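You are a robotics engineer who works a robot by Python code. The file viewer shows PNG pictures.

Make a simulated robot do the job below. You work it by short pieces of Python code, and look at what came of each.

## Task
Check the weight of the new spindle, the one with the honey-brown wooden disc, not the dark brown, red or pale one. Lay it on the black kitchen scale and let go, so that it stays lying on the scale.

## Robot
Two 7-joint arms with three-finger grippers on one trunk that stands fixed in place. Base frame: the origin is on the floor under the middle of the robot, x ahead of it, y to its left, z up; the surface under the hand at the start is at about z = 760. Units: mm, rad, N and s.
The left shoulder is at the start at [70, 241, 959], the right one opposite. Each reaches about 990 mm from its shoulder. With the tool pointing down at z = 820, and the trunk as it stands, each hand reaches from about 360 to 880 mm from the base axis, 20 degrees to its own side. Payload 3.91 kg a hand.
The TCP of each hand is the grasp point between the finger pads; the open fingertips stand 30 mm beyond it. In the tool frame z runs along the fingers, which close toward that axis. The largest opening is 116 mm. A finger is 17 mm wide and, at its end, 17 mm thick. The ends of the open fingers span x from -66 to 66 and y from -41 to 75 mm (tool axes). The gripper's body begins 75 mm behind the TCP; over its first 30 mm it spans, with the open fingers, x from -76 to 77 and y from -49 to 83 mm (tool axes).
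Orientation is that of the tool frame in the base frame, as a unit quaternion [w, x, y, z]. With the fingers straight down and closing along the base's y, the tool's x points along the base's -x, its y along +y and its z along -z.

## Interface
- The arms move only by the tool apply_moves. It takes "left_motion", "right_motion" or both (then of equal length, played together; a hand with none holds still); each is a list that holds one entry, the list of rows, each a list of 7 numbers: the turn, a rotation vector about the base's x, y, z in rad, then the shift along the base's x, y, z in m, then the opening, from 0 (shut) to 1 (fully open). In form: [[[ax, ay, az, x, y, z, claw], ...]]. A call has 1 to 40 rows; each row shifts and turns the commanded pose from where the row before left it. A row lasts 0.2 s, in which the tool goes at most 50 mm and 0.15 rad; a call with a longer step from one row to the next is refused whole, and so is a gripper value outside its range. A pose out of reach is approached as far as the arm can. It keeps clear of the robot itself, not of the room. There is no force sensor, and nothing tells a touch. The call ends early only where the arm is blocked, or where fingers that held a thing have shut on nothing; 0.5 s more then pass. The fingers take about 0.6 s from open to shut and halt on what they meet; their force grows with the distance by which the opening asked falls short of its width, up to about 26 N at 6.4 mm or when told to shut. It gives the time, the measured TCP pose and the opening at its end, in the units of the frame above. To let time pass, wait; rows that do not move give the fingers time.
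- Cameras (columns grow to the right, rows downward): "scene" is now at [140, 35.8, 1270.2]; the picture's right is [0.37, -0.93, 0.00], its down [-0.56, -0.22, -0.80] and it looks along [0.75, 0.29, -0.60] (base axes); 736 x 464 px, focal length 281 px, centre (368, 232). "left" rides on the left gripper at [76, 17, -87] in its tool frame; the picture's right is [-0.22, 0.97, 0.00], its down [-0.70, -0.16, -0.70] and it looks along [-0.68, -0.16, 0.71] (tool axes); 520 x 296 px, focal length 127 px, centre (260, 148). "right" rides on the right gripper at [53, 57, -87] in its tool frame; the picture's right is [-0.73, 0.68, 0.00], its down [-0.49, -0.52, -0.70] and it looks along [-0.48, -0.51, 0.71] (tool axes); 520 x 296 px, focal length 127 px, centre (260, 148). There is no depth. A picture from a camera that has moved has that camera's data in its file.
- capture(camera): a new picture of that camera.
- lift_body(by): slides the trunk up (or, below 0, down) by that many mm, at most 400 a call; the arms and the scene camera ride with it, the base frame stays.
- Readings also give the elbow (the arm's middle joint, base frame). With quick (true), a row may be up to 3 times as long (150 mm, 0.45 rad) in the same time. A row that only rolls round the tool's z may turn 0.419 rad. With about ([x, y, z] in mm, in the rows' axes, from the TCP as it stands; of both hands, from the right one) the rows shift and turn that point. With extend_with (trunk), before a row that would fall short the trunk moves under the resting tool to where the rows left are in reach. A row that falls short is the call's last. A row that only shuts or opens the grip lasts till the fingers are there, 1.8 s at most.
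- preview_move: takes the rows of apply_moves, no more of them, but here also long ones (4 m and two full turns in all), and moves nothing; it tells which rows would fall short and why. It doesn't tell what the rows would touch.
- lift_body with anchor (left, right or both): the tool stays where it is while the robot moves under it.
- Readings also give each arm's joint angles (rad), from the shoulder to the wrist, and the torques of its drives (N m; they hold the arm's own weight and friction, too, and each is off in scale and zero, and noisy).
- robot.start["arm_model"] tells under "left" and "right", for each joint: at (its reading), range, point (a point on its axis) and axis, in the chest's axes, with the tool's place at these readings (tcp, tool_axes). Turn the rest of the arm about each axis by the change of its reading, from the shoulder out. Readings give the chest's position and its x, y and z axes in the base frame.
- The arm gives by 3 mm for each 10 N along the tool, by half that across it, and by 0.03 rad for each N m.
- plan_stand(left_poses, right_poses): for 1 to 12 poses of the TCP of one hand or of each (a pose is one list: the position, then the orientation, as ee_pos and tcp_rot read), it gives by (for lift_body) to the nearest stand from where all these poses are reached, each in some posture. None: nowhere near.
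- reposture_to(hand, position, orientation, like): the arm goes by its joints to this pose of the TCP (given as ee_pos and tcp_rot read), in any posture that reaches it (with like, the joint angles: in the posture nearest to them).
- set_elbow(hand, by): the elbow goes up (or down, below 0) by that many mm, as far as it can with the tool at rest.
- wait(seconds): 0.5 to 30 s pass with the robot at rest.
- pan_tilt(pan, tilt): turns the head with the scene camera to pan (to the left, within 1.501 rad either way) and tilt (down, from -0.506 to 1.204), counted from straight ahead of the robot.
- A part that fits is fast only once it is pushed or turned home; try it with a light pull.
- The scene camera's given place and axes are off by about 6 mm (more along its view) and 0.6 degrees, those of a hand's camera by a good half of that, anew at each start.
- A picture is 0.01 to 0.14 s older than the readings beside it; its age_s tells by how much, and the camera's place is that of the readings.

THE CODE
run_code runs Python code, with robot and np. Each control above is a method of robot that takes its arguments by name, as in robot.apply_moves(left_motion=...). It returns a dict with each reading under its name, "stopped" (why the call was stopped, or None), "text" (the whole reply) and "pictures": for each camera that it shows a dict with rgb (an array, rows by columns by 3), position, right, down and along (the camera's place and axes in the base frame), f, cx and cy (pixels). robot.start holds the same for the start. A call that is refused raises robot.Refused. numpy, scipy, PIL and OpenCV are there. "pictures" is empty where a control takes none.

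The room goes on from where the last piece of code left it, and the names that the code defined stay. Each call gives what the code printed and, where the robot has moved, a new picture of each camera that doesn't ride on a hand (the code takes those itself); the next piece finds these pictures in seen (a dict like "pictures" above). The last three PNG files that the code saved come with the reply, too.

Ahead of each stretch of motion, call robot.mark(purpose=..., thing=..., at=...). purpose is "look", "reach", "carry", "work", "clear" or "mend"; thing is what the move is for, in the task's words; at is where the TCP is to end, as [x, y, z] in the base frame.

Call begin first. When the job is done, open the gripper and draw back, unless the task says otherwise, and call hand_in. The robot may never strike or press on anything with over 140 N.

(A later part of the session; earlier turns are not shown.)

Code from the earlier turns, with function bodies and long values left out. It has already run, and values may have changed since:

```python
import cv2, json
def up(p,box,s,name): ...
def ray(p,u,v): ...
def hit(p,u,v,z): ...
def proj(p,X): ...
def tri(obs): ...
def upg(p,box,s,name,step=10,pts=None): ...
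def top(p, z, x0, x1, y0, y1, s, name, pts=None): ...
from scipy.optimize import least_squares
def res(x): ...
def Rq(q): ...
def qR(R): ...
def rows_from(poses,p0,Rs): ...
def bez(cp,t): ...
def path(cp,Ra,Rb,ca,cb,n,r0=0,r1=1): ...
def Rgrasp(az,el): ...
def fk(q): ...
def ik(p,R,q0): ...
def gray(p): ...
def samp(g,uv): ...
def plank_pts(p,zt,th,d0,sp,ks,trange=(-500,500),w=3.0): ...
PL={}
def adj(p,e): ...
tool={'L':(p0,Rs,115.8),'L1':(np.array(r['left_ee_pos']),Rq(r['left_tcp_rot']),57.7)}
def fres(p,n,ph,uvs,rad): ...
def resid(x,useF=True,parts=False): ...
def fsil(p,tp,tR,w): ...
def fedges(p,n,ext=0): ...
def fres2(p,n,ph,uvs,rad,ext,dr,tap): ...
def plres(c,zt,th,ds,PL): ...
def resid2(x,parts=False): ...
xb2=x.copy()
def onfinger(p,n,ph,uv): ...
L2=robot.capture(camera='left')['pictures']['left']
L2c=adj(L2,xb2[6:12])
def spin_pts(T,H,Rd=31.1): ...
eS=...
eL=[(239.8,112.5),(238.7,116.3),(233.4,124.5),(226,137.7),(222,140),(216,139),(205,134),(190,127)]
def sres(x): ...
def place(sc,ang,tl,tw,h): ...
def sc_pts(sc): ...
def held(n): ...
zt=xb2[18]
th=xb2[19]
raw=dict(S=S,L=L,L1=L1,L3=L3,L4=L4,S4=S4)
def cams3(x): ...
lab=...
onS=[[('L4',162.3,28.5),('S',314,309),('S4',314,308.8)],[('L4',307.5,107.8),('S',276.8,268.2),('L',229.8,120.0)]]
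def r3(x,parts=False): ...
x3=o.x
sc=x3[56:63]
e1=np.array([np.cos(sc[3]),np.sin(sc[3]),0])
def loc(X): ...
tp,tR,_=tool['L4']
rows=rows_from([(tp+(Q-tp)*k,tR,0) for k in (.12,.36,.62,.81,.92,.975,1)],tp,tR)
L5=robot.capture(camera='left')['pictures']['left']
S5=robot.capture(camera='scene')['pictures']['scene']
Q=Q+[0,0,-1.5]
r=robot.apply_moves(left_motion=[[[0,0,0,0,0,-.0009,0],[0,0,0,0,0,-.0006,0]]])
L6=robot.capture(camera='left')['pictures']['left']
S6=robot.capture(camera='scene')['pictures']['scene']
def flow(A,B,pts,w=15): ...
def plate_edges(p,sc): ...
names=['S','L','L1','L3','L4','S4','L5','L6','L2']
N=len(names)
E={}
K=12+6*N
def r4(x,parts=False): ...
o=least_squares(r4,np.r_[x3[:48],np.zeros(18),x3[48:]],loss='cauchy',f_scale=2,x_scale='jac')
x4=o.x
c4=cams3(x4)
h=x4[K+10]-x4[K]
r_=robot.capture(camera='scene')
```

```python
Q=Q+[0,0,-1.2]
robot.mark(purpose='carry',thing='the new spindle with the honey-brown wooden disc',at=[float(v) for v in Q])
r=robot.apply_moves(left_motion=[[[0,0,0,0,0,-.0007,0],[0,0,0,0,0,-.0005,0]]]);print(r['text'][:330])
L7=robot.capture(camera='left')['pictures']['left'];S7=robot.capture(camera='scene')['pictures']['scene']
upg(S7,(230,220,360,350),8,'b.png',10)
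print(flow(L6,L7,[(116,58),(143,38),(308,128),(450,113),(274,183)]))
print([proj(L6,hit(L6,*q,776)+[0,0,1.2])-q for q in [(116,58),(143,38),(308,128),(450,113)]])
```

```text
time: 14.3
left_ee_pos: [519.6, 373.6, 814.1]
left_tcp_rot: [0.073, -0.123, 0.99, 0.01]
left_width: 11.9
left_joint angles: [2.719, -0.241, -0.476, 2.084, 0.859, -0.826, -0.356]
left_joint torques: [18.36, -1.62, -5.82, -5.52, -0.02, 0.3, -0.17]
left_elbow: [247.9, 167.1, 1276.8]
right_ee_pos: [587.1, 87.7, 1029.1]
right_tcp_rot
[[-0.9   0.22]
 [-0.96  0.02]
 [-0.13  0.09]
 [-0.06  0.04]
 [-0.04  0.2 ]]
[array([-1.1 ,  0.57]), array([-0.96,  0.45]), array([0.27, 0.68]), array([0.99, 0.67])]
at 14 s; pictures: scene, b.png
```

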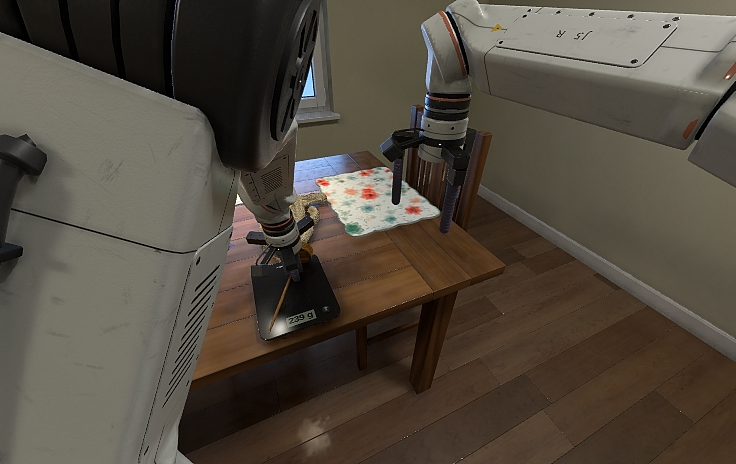

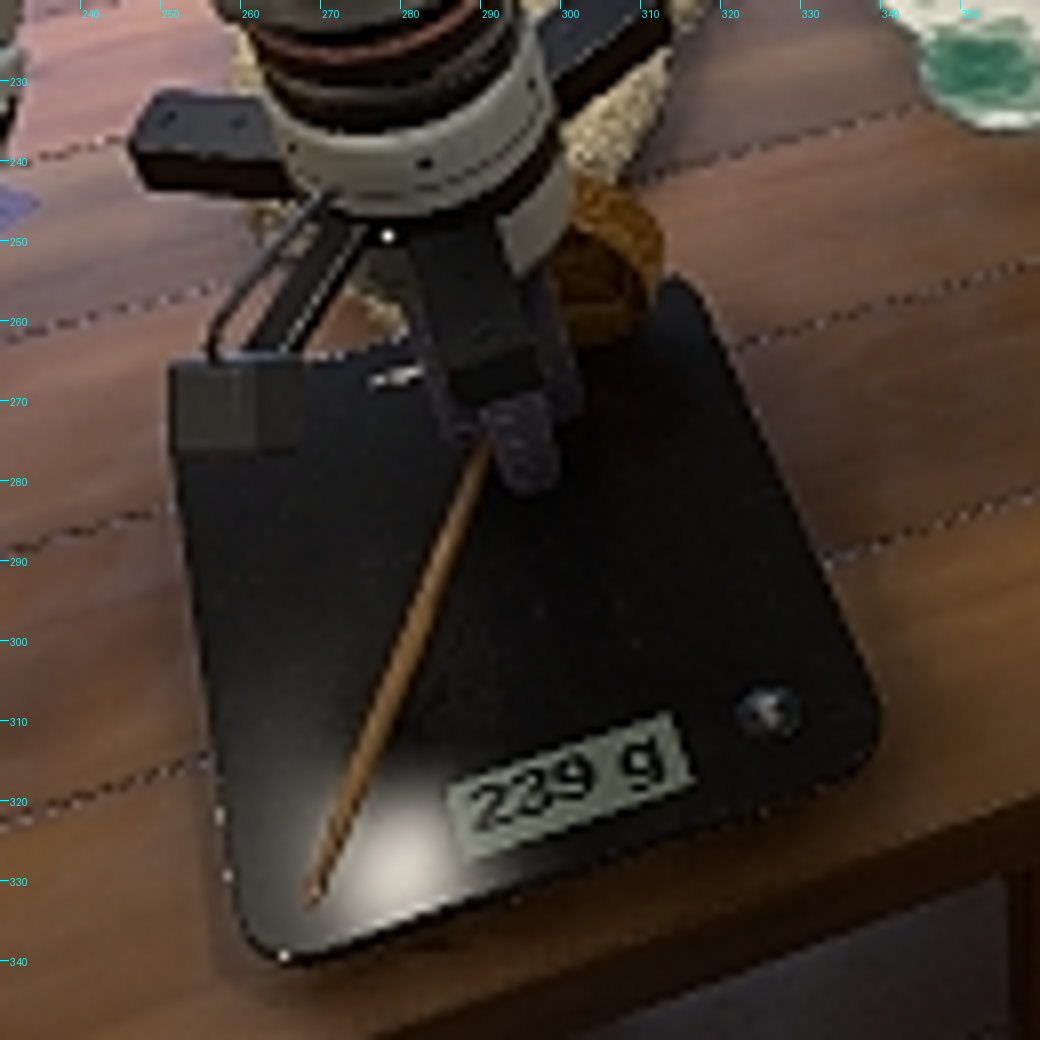

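```python
robot.mark(purpose='clear',thing='the new spindle with the honey-brown wooden disc',at=[float(v) for v in Q])
r=robot.apply_moves(left_motion=[[[0,0,0,0,0,0,c_] for c_ in (.125,.155,.19,.26,.36)]]);print(r['text'][:330])
L8=robot.capture(camera='left')['pictures']['left'];S8=robot.capture(camera='scene')['pictures']['scene']
upg(S8,(230,220,360,350),8,'b.png',10);upg(L8,(180,0,360,210),5,'a.png',10)
```

```text
time: 16.1
left_ee_pos: [520.7, 372.7, 812.5]
left_tcp_rot: [0.071, -0.123, 0.99, 0.009]
left_width: 41.8
left_joint angles: [2.717, -0.239, -0.475, 2.084, 0.859, -0.829, -0.354]
left_joint torques: [19.12, -1.26, -5.98, -6.43, 0.02, 0.26, -0.2]
left_elbow: [245.4, 169.1, 1276.4]
right_ee_pos: [587.3, 87.8, 1029.0]
right_tcp_rot
at 16 s; pictures: scene, b.png, a.png
```

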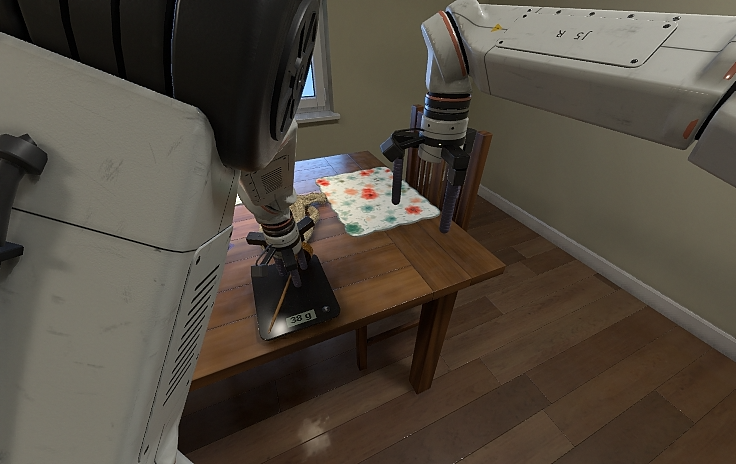

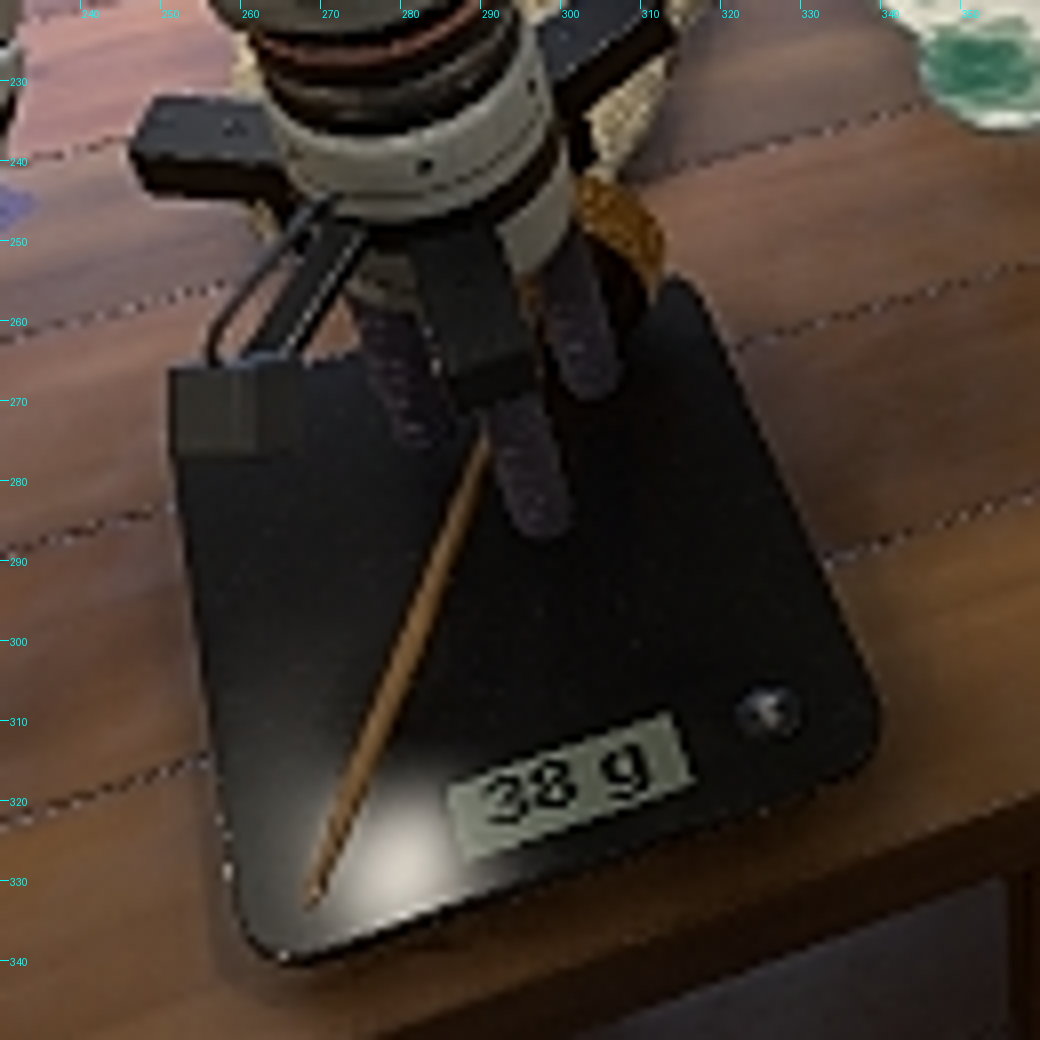

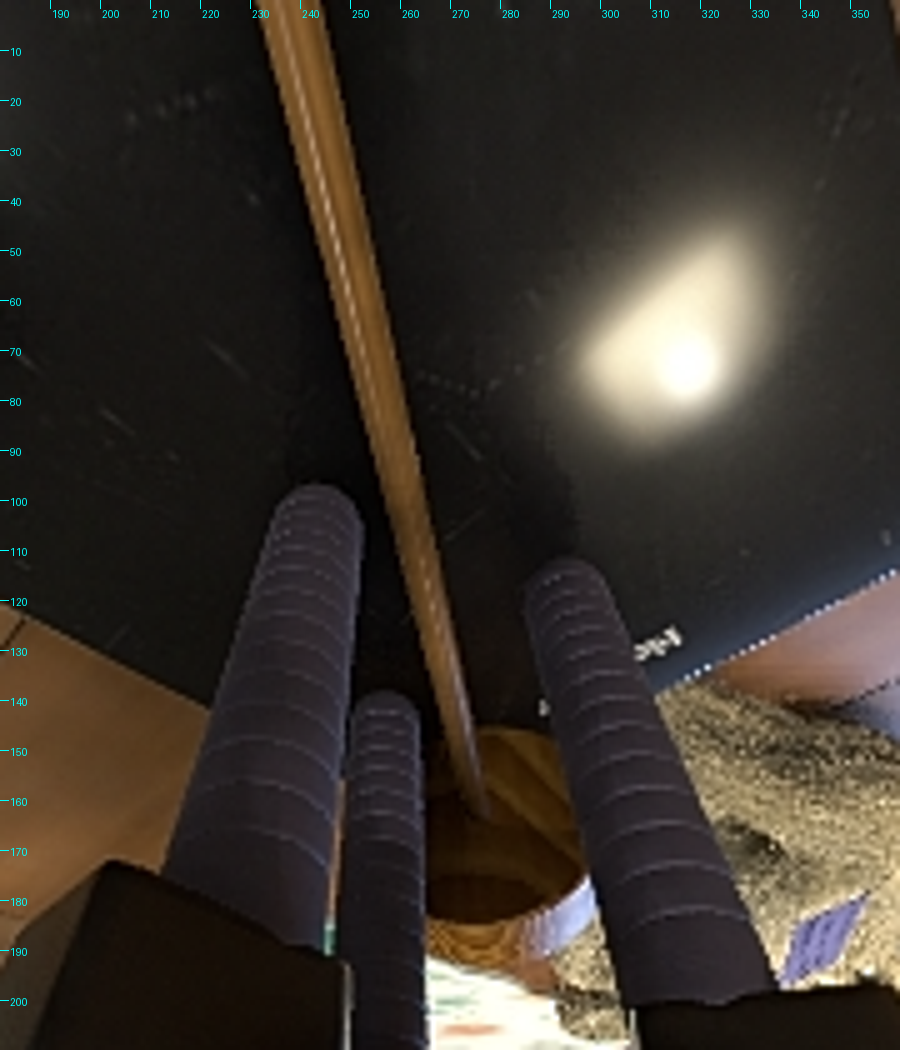

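```python
tp=np.array(r['left_ee_pos']);tR=Rq(r['left_tcp_rot']);tz=tR.apply([0,0,1])
End=tp-170*tz+[0,70,0]
rows=path([tp,tp-90*tz,tp-140*tz,End],tR,tR,.36,1,10,.35,1)
print(np.c_[tR.inv().apply(np.cumsum(np.array(rows)[:,3:6],0)*1000),np.array(rows)[:,6]])
pv=robot.preview_move(left_motion=[rows])['text'];print(pv)
if 'every row is in reach' in pv:
    robot.mark(purpose='clear',thing='the new spindle with the honey-brown wooden disc',at=[float(v) for v in End])
    r=robot.apply_moves(left_motion=[rows]);print(r['text'][:330])
    L9=robot.capture(camera='left')['pictures']['left'];S9=robot.capture(camera='scene')['pictures']['scene']
    robot.wait(seconds=2)
    L10=robot.capture(camera='left')['pictures']['left'];S10=robot.capture(camera='scene')['pictures']['scene']
    print(flow(S8,S9,[(280,301),(269,331)]),flow(S9,S10,[(300,252),(280,301),(269,331)]))
    upg(S10,(190,180,370,350),6,'b.png',10);upg(L10,(0,0,520,296),3,'a.png',20)
```

```text
[[  -0.      0.     -4.83    0.36]
 [  -0.01    0.03  -18.83    0.36]
 [  -0.07    0.29  -40.64    0.36]
 [  -0.4     1.61  -68.09    0.36]
 [  -1.51    6.04  -98.18    0.51]
 [  -4.18   16.74 -126.46    0.66]
 [  -8.45   33.84 -147.38    0.8 ]
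 [ -12.81   51.3  -159.63    0.91]
 [ -15.87   63.54 -165.7     0.98]
 [ -16.95   67.87 -167.53    1.  ]]
every row is in reach
time: 18.5
left_ee_pos: [495.8, 437.3, 982.7]
left_tcp_rot: [0.075, -0.124, 0.989, 0.01]
left_width: 115.7
left_joint angles: [2.93, -0.208, -0.651, 1.888, 0.745, -1.279, -0.159]
left_joint torques: [15.04, -3.71, -4.93, -8.55, -0.05, 0.27, -0.26]
left_elbow: [172.9, 183.2, 1309.6]
right_ee_pos: [587.3, 87.9, 1028.9]
right_tcp_r
[[ 1.91 -4.71]
 [ 0.14 -0.06]] [[ 0.03  0.  ]
 [-0.02 -0.1 ]
 [ 0.   -0.03]]
at 20 s; pictures: scene, b.png, a.png
```

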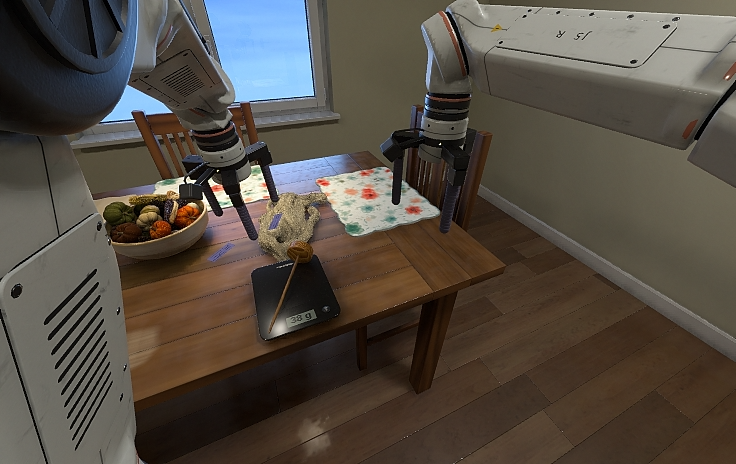

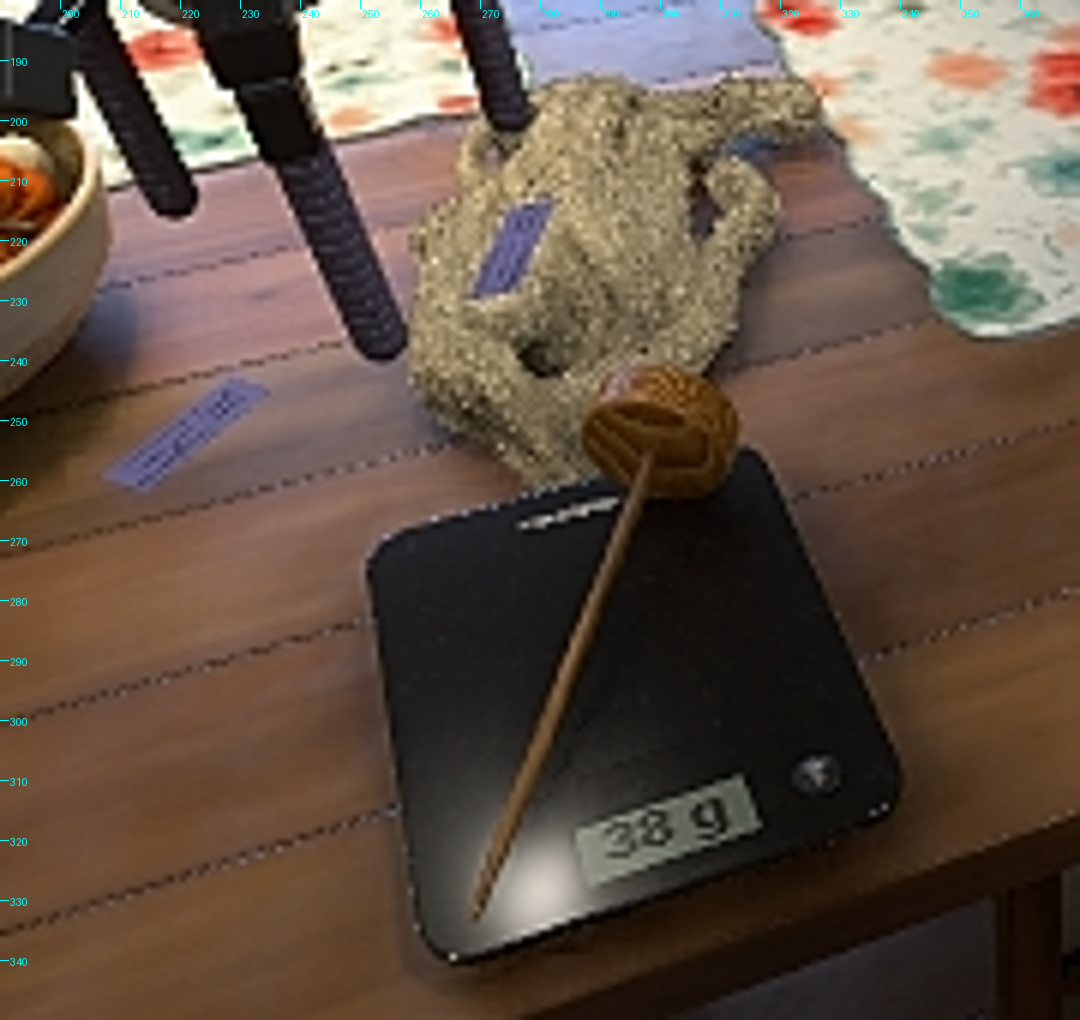

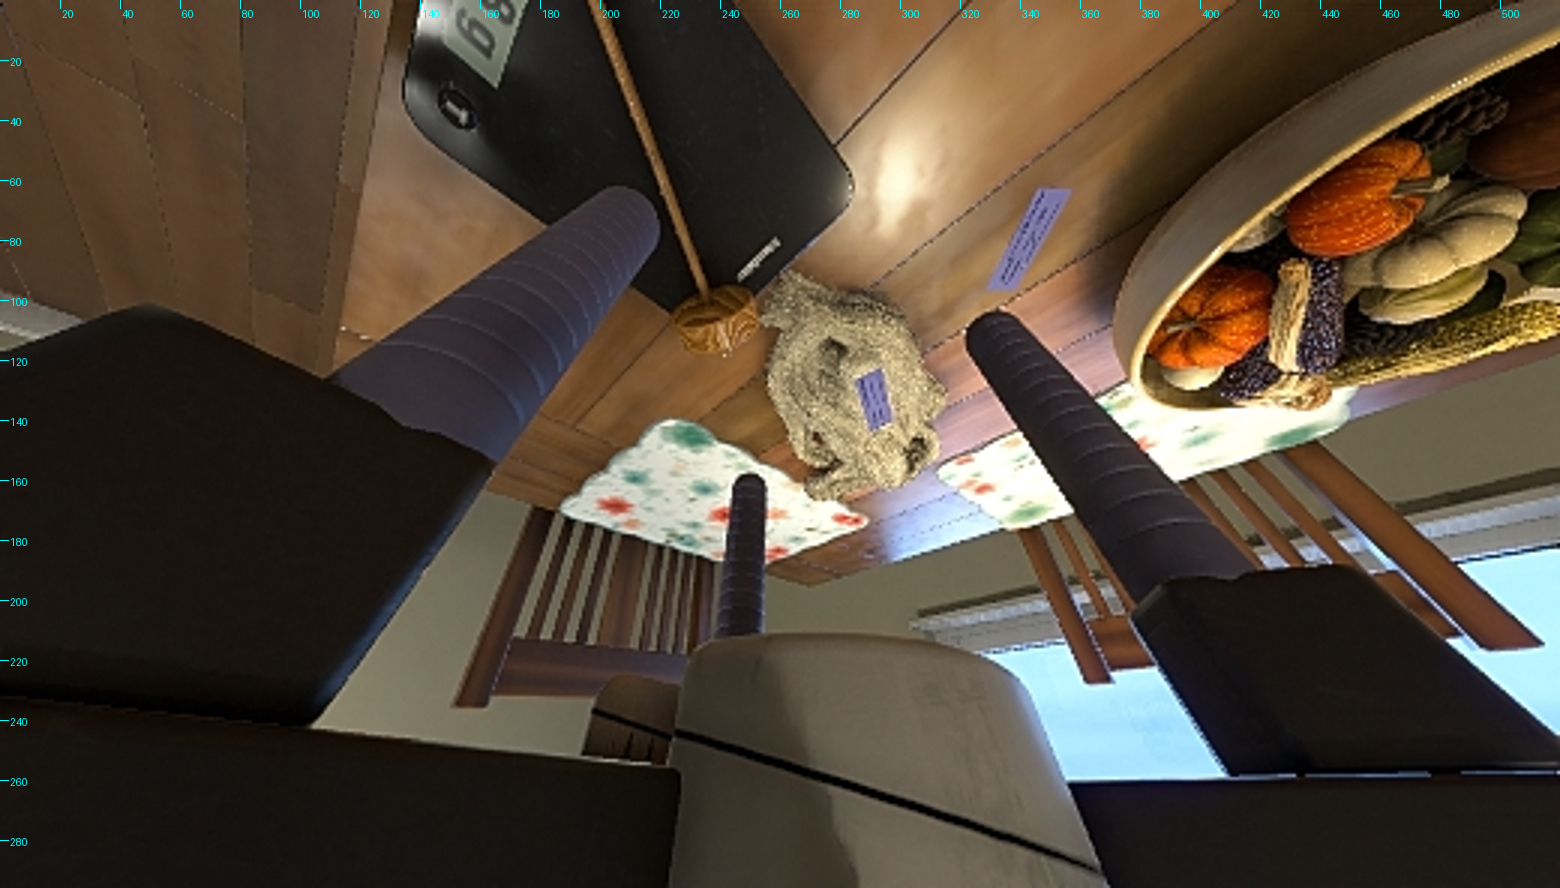

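Request:
hand_in()

```text
Handed in.
```

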